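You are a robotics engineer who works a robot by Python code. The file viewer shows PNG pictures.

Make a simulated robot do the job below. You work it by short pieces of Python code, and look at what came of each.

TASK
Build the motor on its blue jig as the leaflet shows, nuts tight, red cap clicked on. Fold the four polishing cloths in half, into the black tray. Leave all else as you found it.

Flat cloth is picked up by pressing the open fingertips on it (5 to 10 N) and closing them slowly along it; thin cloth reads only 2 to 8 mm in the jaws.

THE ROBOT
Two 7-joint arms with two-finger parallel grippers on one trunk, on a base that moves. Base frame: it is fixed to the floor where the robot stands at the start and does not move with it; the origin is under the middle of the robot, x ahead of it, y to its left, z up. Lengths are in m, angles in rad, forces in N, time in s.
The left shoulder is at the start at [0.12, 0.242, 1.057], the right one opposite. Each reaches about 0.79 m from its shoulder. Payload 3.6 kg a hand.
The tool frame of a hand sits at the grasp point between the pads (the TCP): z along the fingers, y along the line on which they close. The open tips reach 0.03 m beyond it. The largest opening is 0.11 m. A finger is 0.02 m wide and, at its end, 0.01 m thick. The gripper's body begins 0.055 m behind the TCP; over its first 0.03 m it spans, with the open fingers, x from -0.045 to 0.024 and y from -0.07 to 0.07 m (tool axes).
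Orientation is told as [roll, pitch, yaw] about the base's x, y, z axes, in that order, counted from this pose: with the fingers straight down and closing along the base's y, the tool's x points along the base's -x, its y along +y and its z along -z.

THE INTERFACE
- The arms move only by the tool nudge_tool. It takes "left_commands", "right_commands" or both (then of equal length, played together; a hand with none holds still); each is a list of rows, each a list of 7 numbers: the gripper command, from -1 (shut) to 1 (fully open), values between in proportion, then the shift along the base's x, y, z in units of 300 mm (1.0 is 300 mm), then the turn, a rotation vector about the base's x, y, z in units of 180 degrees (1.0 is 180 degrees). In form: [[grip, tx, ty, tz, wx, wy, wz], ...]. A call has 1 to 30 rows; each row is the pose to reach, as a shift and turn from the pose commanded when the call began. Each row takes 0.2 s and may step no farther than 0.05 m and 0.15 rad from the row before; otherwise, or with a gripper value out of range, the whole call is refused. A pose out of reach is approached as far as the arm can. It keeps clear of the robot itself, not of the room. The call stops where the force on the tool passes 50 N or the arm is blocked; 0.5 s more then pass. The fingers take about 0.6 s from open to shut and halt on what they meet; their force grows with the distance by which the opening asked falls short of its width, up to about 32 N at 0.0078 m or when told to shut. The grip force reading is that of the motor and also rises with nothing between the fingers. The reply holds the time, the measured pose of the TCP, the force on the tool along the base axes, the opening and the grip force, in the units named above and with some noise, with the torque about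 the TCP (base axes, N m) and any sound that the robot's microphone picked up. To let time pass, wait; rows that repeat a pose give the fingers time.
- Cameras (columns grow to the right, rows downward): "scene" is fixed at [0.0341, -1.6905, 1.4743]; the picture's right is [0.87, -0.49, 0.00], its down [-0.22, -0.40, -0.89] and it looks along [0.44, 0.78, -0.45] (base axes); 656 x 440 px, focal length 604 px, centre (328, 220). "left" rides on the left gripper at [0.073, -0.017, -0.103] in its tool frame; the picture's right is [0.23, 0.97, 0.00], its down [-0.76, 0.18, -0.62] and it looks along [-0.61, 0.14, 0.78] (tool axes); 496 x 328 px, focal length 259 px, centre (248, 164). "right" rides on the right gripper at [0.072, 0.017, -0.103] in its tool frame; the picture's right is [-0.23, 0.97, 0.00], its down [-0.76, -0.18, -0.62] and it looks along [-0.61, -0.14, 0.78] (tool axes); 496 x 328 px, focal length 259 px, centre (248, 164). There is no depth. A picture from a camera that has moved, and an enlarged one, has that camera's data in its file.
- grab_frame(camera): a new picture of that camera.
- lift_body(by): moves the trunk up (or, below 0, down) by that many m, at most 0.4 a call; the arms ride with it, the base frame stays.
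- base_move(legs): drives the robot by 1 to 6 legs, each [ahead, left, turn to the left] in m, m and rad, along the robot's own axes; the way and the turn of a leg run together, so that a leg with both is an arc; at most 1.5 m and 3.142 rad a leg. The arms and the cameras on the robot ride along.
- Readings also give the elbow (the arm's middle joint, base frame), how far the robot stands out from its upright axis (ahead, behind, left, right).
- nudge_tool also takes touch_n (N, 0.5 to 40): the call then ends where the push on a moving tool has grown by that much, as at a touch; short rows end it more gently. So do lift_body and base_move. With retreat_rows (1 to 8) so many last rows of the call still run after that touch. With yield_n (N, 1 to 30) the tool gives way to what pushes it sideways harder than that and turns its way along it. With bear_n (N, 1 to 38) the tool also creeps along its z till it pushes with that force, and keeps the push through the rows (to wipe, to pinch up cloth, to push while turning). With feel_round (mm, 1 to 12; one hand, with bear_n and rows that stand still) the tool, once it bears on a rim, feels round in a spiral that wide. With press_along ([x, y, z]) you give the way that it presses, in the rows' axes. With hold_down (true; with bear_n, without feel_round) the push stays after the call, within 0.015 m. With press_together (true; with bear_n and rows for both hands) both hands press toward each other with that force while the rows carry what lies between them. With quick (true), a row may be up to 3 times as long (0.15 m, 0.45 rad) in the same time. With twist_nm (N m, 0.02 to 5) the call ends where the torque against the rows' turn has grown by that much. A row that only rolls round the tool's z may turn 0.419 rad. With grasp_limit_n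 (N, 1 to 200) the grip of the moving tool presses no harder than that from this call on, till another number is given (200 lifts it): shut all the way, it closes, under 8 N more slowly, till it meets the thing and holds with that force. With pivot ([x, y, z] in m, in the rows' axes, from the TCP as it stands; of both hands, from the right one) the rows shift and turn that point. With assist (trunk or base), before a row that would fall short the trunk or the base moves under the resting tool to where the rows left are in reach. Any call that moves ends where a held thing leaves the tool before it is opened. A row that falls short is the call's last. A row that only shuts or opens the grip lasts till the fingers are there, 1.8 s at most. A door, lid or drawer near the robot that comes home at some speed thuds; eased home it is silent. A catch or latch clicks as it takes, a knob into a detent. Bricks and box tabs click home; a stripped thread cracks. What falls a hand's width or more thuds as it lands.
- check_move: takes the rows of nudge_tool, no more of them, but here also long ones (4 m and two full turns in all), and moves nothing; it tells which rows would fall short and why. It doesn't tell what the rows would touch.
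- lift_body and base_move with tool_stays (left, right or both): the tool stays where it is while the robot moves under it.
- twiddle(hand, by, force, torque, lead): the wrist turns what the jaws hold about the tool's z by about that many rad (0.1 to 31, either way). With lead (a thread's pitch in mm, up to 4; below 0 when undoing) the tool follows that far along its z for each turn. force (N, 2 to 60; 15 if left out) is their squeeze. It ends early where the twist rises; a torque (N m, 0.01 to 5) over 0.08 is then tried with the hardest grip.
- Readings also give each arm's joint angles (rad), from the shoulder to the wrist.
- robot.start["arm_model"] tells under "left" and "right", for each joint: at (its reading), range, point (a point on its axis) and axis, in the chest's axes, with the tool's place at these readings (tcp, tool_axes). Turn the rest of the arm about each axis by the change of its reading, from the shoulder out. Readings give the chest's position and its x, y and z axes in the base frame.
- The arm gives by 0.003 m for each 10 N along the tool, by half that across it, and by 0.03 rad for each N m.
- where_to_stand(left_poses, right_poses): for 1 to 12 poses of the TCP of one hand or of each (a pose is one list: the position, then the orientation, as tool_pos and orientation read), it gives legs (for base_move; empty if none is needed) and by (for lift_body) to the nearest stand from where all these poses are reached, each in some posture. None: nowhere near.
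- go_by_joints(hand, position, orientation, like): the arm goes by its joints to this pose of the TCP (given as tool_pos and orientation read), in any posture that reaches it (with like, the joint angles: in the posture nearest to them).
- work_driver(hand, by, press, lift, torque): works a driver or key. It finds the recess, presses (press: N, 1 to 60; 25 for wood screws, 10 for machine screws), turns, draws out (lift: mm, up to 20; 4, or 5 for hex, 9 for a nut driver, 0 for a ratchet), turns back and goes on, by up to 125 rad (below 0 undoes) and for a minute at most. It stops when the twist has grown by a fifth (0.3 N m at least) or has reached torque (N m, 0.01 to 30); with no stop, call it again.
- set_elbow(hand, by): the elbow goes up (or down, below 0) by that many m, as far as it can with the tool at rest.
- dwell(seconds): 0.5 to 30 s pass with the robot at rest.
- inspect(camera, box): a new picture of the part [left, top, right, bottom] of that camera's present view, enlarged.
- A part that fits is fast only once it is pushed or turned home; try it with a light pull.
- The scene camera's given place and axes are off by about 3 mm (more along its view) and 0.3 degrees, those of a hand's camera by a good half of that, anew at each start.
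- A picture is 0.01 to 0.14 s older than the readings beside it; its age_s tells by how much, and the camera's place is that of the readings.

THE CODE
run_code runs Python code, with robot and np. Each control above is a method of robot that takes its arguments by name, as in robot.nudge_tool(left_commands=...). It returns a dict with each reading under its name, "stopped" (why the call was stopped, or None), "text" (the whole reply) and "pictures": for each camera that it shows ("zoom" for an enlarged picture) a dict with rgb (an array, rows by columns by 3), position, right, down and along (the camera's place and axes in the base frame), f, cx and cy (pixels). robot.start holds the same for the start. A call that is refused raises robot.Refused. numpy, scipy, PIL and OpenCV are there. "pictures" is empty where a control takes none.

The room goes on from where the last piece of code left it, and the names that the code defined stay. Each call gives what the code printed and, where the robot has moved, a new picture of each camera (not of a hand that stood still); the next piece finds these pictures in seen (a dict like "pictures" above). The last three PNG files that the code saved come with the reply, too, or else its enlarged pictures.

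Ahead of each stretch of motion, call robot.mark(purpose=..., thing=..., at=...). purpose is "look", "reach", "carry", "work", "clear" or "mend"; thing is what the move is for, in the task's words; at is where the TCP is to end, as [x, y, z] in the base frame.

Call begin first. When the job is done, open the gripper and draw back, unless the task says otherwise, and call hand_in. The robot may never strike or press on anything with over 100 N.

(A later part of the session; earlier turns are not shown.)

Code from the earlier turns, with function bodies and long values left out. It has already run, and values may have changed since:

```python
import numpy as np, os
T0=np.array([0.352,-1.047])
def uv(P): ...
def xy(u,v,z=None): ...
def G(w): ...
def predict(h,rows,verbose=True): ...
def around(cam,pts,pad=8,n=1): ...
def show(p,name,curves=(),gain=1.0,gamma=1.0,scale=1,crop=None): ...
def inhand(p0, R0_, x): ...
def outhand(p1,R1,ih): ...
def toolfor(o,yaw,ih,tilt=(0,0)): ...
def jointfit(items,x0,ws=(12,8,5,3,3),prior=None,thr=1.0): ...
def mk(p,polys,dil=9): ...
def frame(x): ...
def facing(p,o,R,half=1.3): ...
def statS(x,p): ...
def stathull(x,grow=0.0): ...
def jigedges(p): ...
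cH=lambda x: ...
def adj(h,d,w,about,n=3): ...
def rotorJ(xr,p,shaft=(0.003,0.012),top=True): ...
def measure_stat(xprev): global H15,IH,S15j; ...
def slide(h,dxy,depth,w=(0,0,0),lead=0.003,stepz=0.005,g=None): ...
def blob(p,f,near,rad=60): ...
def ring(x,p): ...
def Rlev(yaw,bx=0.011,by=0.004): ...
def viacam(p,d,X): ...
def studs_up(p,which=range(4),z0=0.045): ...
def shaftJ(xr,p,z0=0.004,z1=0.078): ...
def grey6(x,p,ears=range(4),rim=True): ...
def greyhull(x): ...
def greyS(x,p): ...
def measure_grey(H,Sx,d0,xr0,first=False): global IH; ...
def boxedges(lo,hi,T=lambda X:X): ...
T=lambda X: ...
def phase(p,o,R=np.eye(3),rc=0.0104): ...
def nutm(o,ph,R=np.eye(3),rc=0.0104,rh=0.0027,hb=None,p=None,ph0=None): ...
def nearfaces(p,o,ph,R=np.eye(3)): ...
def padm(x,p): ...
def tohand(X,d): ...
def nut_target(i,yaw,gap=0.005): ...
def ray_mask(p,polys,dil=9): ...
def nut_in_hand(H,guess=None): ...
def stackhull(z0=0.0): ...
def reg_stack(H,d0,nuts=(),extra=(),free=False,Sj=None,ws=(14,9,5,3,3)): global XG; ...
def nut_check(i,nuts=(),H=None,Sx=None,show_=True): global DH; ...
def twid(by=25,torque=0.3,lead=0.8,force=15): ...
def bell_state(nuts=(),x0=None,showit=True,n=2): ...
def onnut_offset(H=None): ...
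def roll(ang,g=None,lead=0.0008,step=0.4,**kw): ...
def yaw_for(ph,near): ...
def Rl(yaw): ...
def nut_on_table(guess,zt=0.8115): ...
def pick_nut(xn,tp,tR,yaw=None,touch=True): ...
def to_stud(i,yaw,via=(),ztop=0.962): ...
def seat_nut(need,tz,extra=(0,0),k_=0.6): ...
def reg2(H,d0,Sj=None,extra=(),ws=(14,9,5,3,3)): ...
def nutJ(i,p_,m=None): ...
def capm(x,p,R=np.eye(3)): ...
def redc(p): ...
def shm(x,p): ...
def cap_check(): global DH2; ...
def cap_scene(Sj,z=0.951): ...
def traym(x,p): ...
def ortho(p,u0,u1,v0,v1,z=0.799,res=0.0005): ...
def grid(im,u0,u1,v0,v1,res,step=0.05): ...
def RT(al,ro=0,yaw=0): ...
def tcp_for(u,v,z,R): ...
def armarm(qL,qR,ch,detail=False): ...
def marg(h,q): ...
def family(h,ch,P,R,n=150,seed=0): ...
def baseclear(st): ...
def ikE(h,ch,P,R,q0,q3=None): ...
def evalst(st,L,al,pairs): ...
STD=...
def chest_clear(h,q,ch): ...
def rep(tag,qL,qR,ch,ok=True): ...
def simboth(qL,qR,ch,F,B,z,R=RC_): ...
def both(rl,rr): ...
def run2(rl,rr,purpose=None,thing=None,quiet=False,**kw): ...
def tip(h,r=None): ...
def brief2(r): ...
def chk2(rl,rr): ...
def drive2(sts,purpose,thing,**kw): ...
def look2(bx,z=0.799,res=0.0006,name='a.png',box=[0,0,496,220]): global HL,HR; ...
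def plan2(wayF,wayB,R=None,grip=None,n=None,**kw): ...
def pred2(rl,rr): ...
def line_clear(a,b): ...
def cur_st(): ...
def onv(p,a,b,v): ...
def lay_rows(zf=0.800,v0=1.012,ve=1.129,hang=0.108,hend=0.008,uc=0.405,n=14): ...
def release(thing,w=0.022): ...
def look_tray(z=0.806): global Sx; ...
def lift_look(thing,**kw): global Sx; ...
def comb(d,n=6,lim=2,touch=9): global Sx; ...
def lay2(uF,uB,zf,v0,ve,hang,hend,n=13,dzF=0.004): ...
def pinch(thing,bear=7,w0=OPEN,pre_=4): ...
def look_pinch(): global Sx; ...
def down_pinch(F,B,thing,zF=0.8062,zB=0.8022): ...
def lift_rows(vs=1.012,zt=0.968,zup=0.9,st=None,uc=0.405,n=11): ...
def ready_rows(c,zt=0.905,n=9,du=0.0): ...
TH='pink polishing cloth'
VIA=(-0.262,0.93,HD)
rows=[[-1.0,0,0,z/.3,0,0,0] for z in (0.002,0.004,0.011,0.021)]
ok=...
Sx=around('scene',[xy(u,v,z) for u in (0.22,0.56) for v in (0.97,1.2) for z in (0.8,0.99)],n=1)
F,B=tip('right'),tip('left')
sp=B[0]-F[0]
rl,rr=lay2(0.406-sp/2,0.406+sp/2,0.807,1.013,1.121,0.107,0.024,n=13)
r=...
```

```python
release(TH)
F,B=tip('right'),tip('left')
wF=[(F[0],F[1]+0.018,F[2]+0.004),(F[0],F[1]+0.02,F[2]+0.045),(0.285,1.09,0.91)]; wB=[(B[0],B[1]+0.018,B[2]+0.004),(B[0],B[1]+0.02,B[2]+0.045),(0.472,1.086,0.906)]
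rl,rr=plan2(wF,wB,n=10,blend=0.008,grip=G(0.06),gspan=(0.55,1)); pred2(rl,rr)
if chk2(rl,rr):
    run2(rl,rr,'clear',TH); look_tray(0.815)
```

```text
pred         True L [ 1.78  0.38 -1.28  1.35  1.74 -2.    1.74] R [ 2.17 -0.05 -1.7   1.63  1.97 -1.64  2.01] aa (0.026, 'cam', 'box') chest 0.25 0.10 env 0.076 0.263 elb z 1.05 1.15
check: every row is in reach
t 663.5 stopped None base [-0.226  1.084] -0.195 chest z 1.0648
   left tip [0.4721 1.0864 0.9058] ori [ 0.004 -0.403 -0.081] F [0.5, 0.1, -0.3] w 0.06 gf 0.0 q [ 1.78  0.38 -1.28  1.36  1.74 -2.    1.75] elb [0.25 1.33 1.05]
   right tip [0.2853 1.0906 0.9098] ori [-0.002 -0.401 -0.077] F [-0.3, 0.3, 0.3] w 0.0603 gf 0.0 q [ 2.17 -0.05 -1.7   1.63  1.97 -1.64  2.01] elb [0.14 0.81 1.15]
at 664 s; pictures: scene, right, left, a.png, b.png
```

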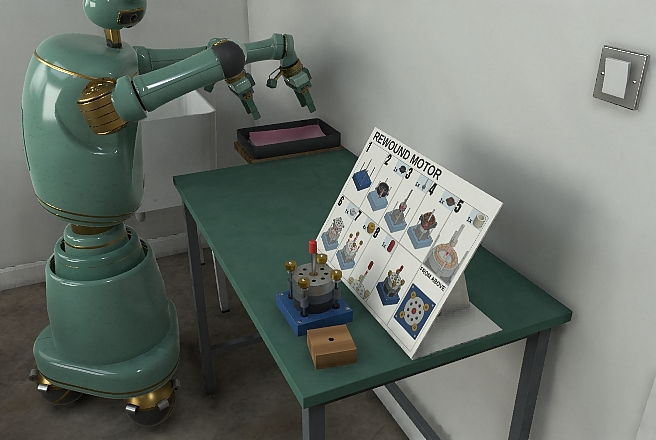

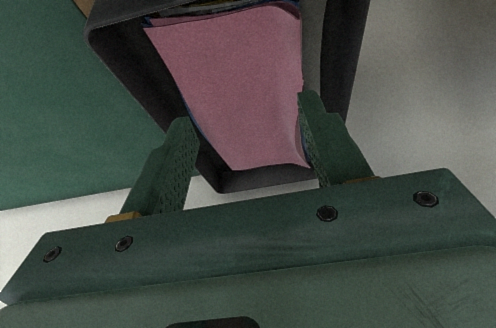

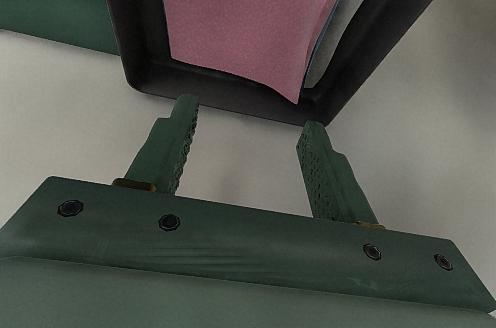

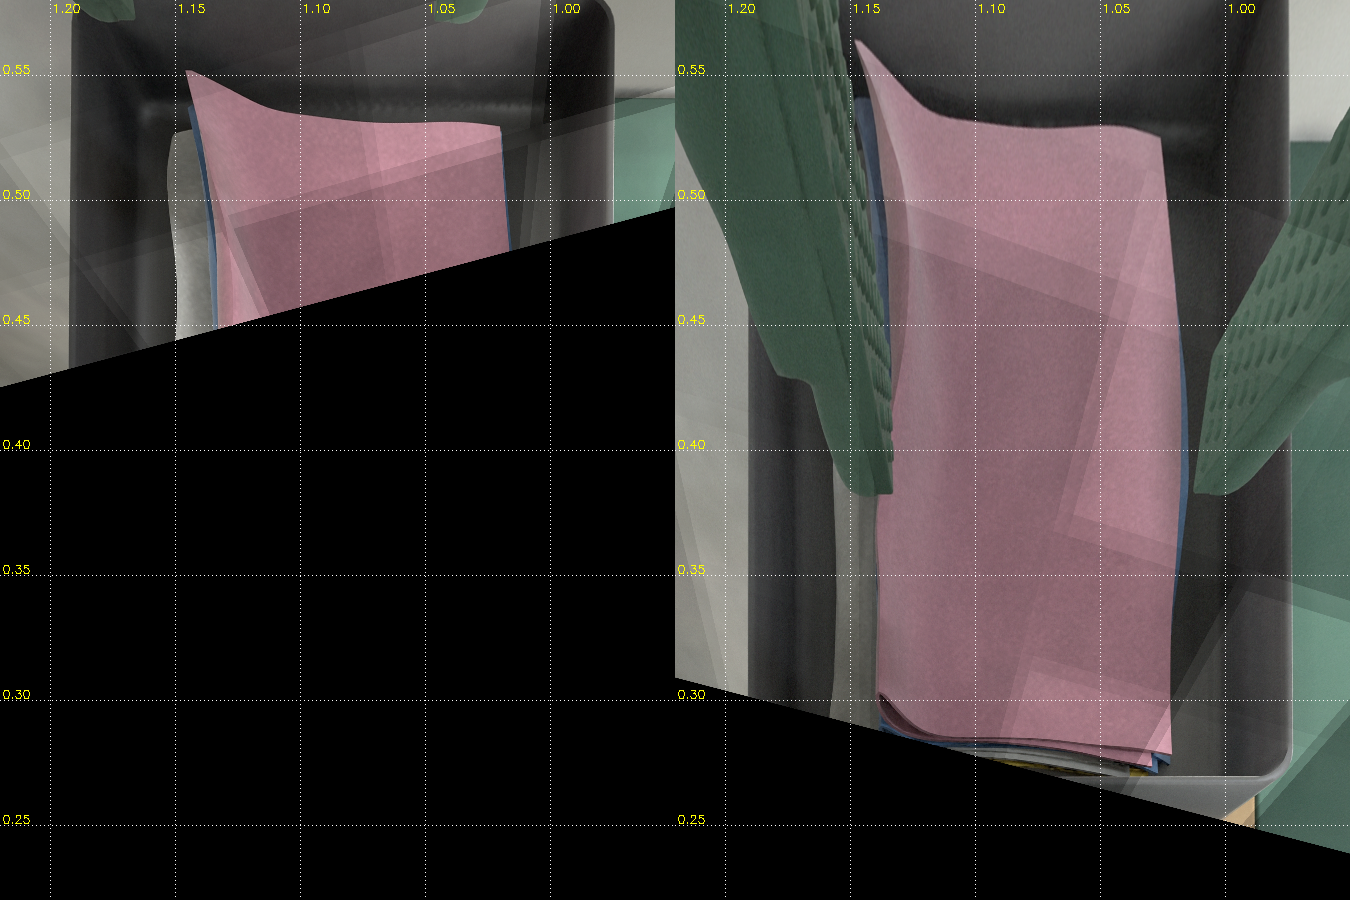

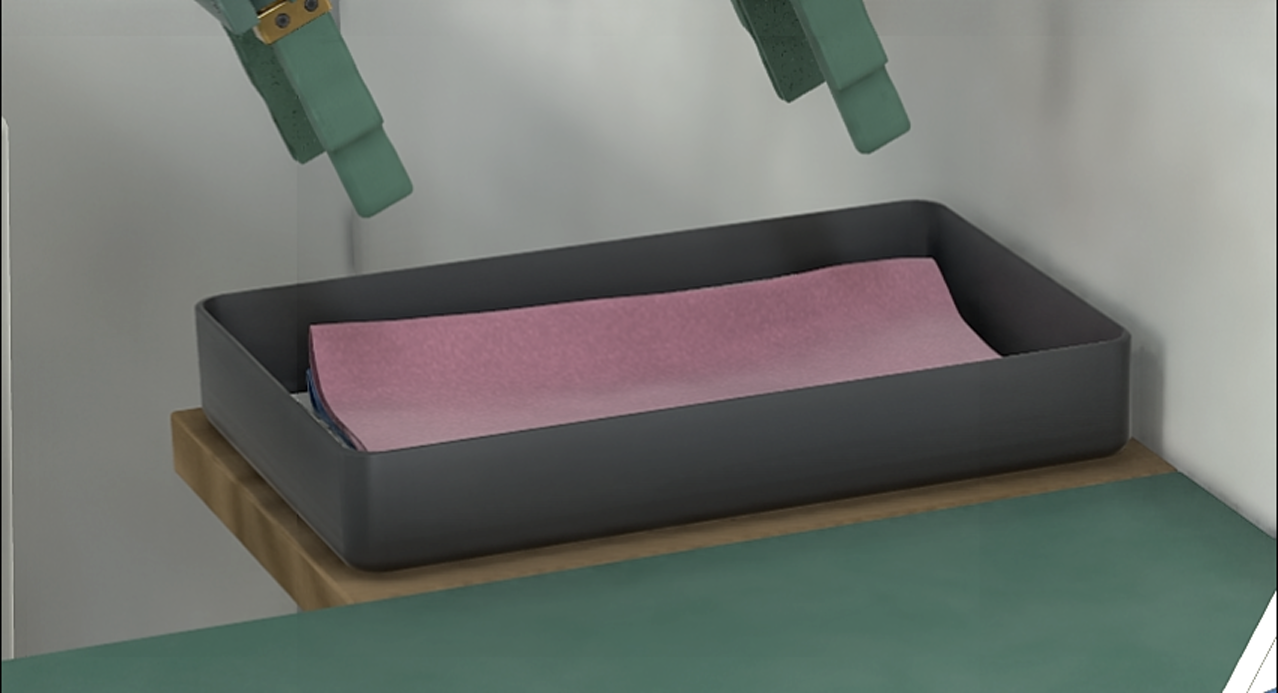

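```python
uF,uB=0.315,0.497
wF=[(uF,1.10,0.85),(uF,1.108,0.8225),(uF,1.150,0.8215),(uF,1.152,0.86),(0.285,1.09,0.91)]
wB=[(uB,1.096,0.847),(uB,1.104,0.8215),(uB,1.146,0.8205),(uB,1.148,0.857),(0.472,1.086,0.906)]
rl,rr=plan2(wF,wB,n=24,blend=0.006)
for rows in (rl,rr):
    for i,r_ in enumerate(rows): r_[0]=float(np.interp(i,[-1,3,18,23],[G(0.06),G(0.004),G(0.004),G(0.06)]))
P_=tip('right')+uv(T0.tolist()+[0]+np.array([r_[1:4] for r_ in rr])*.3); print(P_.round(3).T)
qq=predict('right',rr[:14],False); print(qq.round(2))
if chk2(rl,rr):
    run2(rl[:14],rr[:14],'work',TH)
    off=lambda rows:[[r_[0]]+list(np.array(r_[1:])-np.array(rows[13][1:])) for r_ in rows[14:]]
    run2(off(rl),off(rr),'clear',TH); look_tray(0.815)
```

```text
[[0.287 0.291 0.296 0.301 0.307 0.312 0.315 0.315 0.315 0.315 0.315 0.315 0.315 0.315 0.315 0.314 0.31  0.306 0.302 0.298 0.294 0.29  0.287 0.285]
 [1.091 1.092 1.094 1.096 1.097 1.099 1.101 1.104 1.108 1.119 1.131 1.142 1.15  1.151 1.151 1.15  1.142 1.133 1.125 1.117 1.108 1.1   1.093 1.09 ]
 [0.906 0.898 0.887 0.877 0.867 0.857 0.846 0.835 0.825 0.822 0.822 0.822 0.827 0.839 0.85  0.861 0.868 0.875 0.882 0.888 0.895 0.902 0.907 0.91 ]]
[ 1.98 -0.28 -1.76  1.31  1.81 -1.57  1.92]
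check: every row is in reach
t 666.8 stopped None base [-0.226  1.084] -0.195 chest z 1.0653
   left tip [0.4965 1.1476 0.8375] ori [ 0.002 -0.403 -0.082] F [0.0, 0.1, 0.0] w 0.0046 gf 0.1 q [ 1.64  0.52 -1.27  1.36  1.57 -1.8   1.55] elb [0.24 1.37 1.01]
   right tip [0.3152 1.1503 0.839 ] ori [-0.002 -0.4   -0.078] F [-0.1, -0.1, 0.3] w 0.0048 gf 0.1 q [ 1.98 -0.28 -1.76  1.31  1.81 -1.57  1.92] elb [0.15 0.88 1.09]
t 669.2 stopped None base [-0.226  1.084] -0.195 chest z 1.0652
   left tip [0.4721 1.0856 0.9057] ori [ 0.004 -0.402 -0.08 ] F [0.2, 0.0, 0.0] w 0.0605 gf 0.1 q [ 1.78  0.38 -1.29  1.35  1.74 -1.99  1.74] elb [0.25 1.33 1.05]
   right tip [0.2848 1.0898 0.9095] ori [ 0.002 -0.397 -0.082] F [-0.3, 0.3, 0.3] w 0.06 gf 0.2 q [ 2.15 -0.05 -1.69  1.63  1.96 -1.66  2.02] elb [0.14 0.81 1.15]
at 669 s; pictures: scene, a.png, b.png
```

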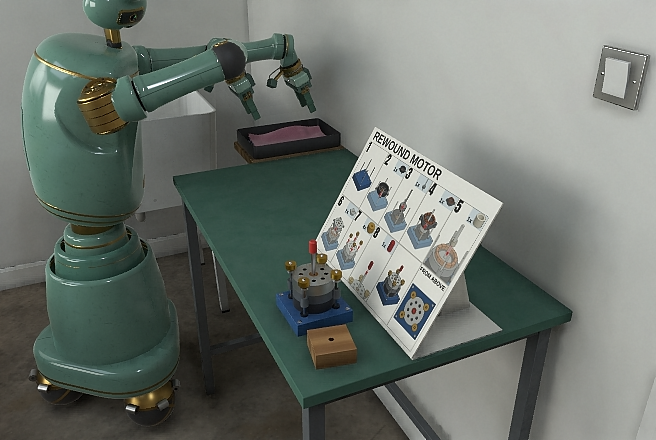

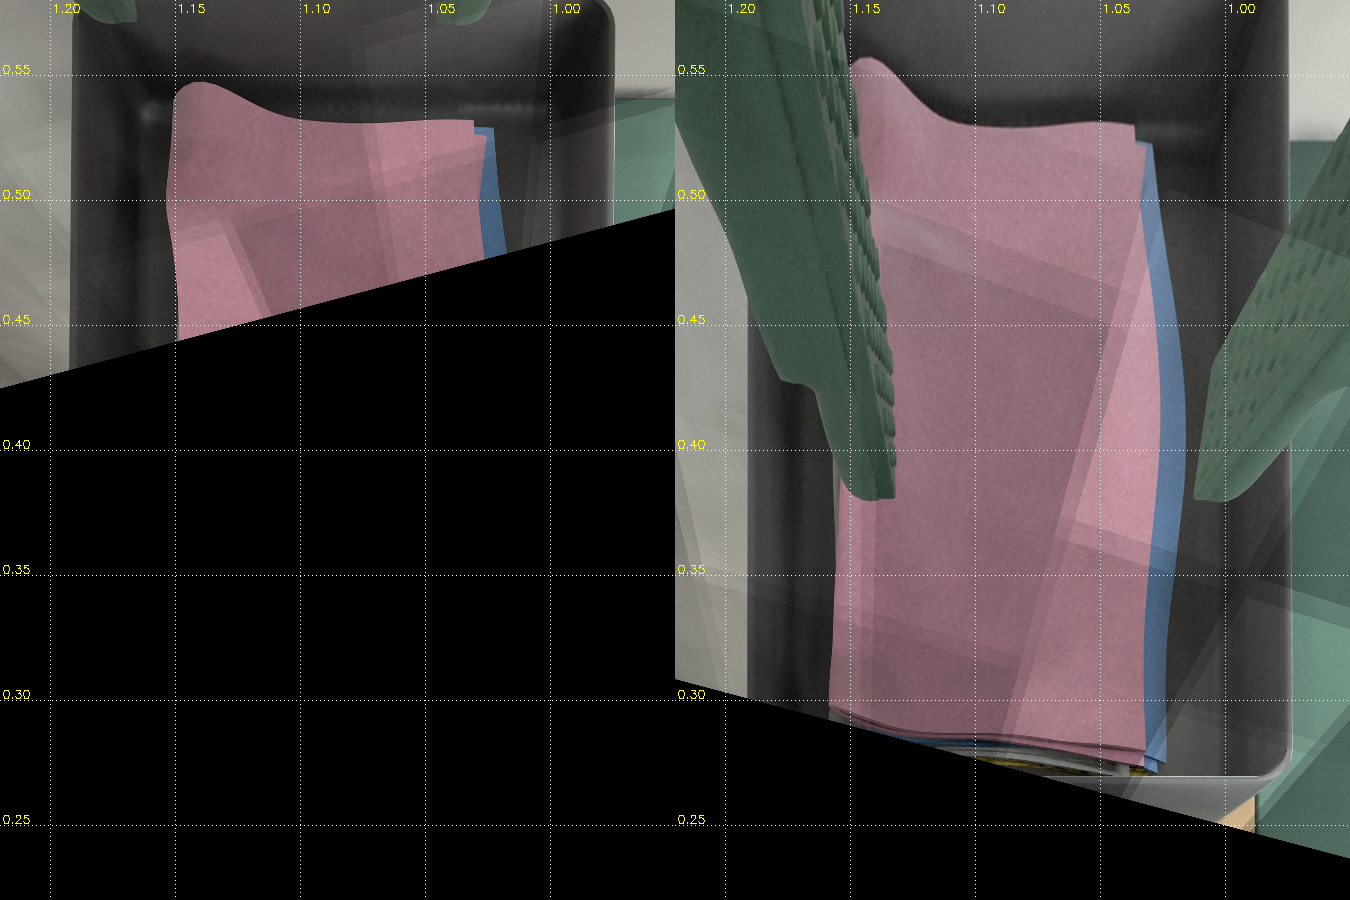

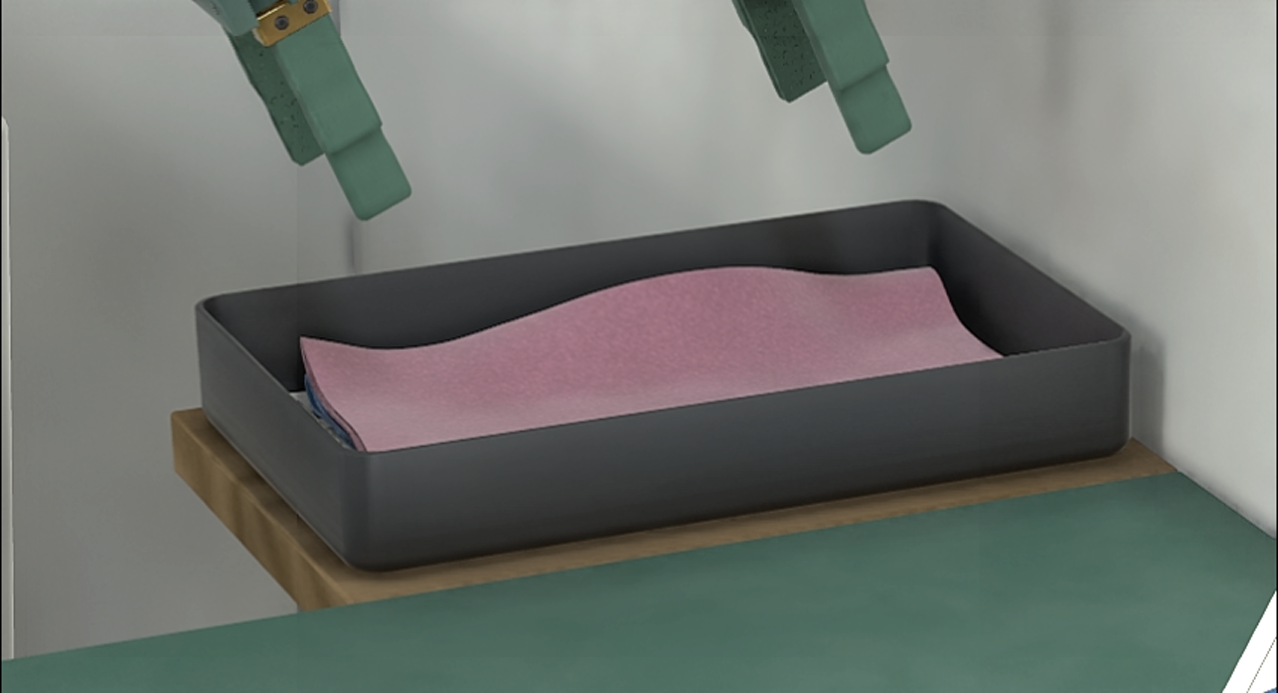

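```python
print(tip('left'), tip('right'))
rl,rr=plan2([(0.24,1.05,0.99)],[(0.43,1.12,0.99)],grip=1.0)
print(len(rl),len(rr))
print(np.round(rl,3)); print(np.round(rr,3))
print(chk2(rl,rr))
```

```text
[0.4721 1.0856 0.9057] [0.2848 1.0898 0.9095]
3 3
[[ 0.394 -0.043  0.042  0.094 -0.     0.    -0.   ]
 [ 0.697 -0.087  0.084  0.187 -0.001  0.    -0.   ]
 [ 1.    -0.13   0.126  0.281 -0.001  0.001 -0.   ]]
[[ 0.394 -0.053 -0.04   0.089 -0.    -0.     0.   ]
 [ 0.697 -0.106 -0.08   0.179 -0.    -0.001  0.   ]
 [ 1.    -0.16  -0.12   0.268 -0.001 -0.001  0.   ]]
check: every row is in reach
True
at 669 s; pictures: scene
```

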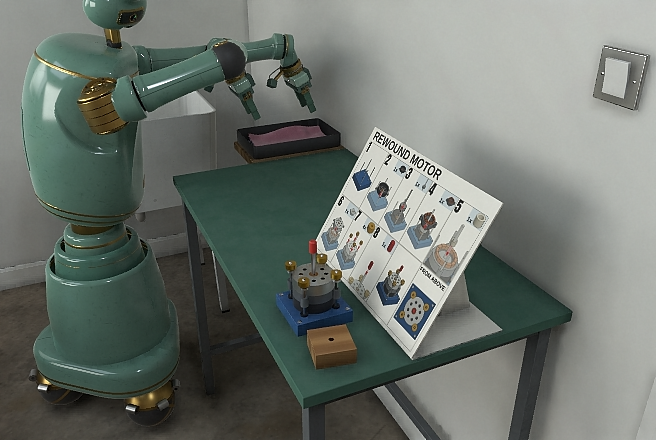

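```python
print(tip('left'), tip('right'))
rl,rr=plan2([(0.24,1.05,0.99)],[(0.43,1.12,0.99)],grip=1.0,n=5)
if chk2(rl,rr):
    run2(rl,rr,'clear',TH)
print(tip('left'), tip('right'))
```

```text
[0.4721 1.0856 0.9057] [0.2848 1.0898 0.9095]
check: every row is in reach
t 670.7 stopped None base [-0.226  1.084] -0.195 chest z 1.0643
   left tip [0.4298 1.1201 0.9901] ori [-0.004 -0.401 -0.078] F [0.1, 0.0, -0.1] w 0.1099 gf 0.1 q [ 1.98  0.52 -1.31  1.56  2.05 -2.17  1.92] elb [0.24 1.37 1.1 ]
   right tip [0.2401 1.0498 0.9898] ori [-0.005 -0.396 -0.077] F [-0.2, 0.2, 0.4] w 0.1099 gf 0.0 q [ 2.36  0.11 -1.6   1.82  2.2  -1.75  2.07] elb [0.11 0.77 1.21]
[0.4298 1.1201 0.9901] [0.2401 1.0498 0.9898]
at 671 s; pictures: scene, right, left
```

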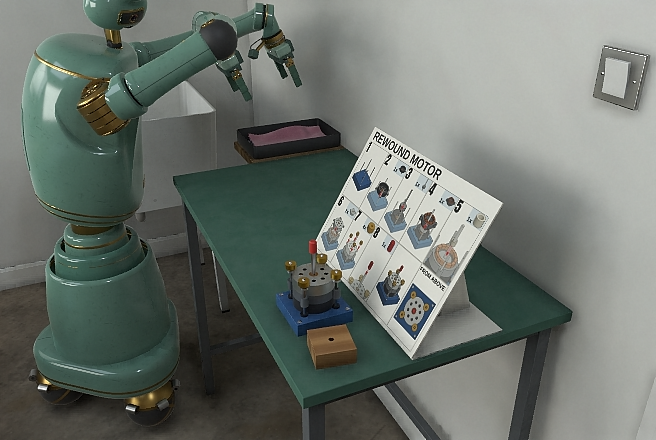

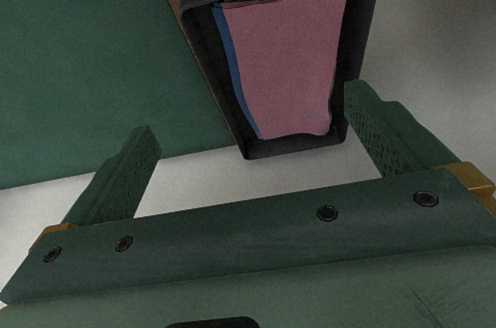

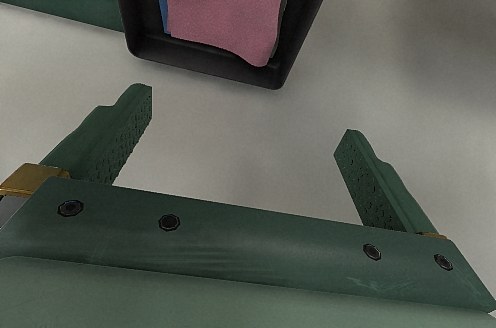

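```python
from PIL import Image
a=robot.inspect(camera='scene',box=[255,225,385,375])
Image.fromarray(np.asarray(a['pictures']['zoom']['rgb']).astype('uint8')).save('fin_motor.png')
b=robot.inspect(camera='scene',box=[220,95,360,180])
Image.fromarray(np.asarray(b['pictures']['zoom']['rgb']).astype('uint8')).save('fin_tray.png')
c=robot.inspect(camera='scene',box=[310,120,510,365])
Image.fromarray(np.asarray(c['pictures']['zoom']['rgb']).astype('uint8')).save('fin_leaf.png')
```

```text
at 671 s; pictures: fin_motor.png, fin_tray.png, fin_leaf.png
```

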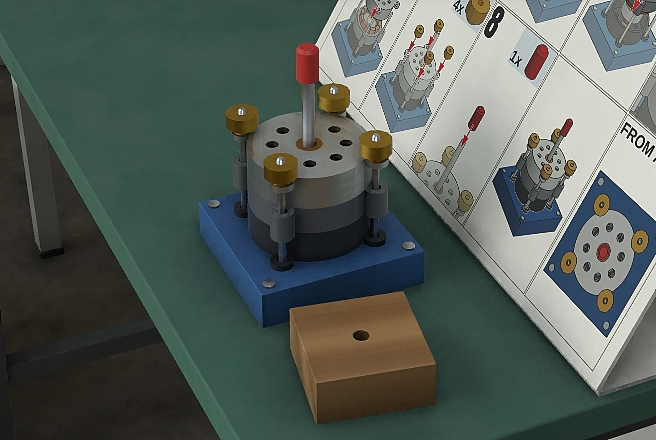

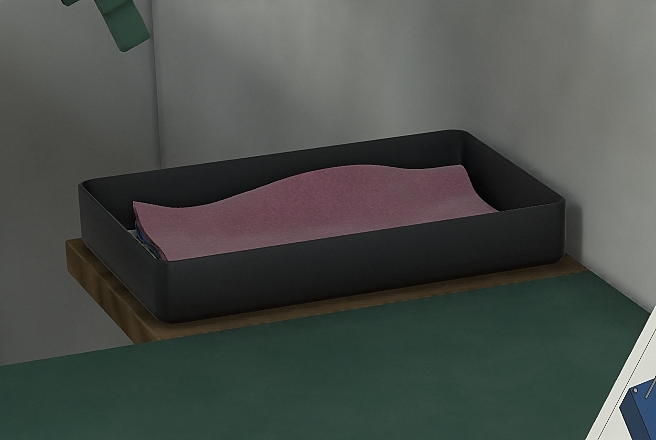

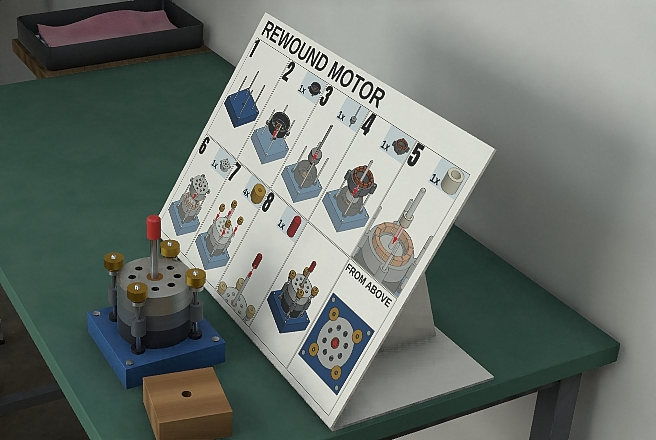

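Request:
hand_in()

```text
Handed in.
```

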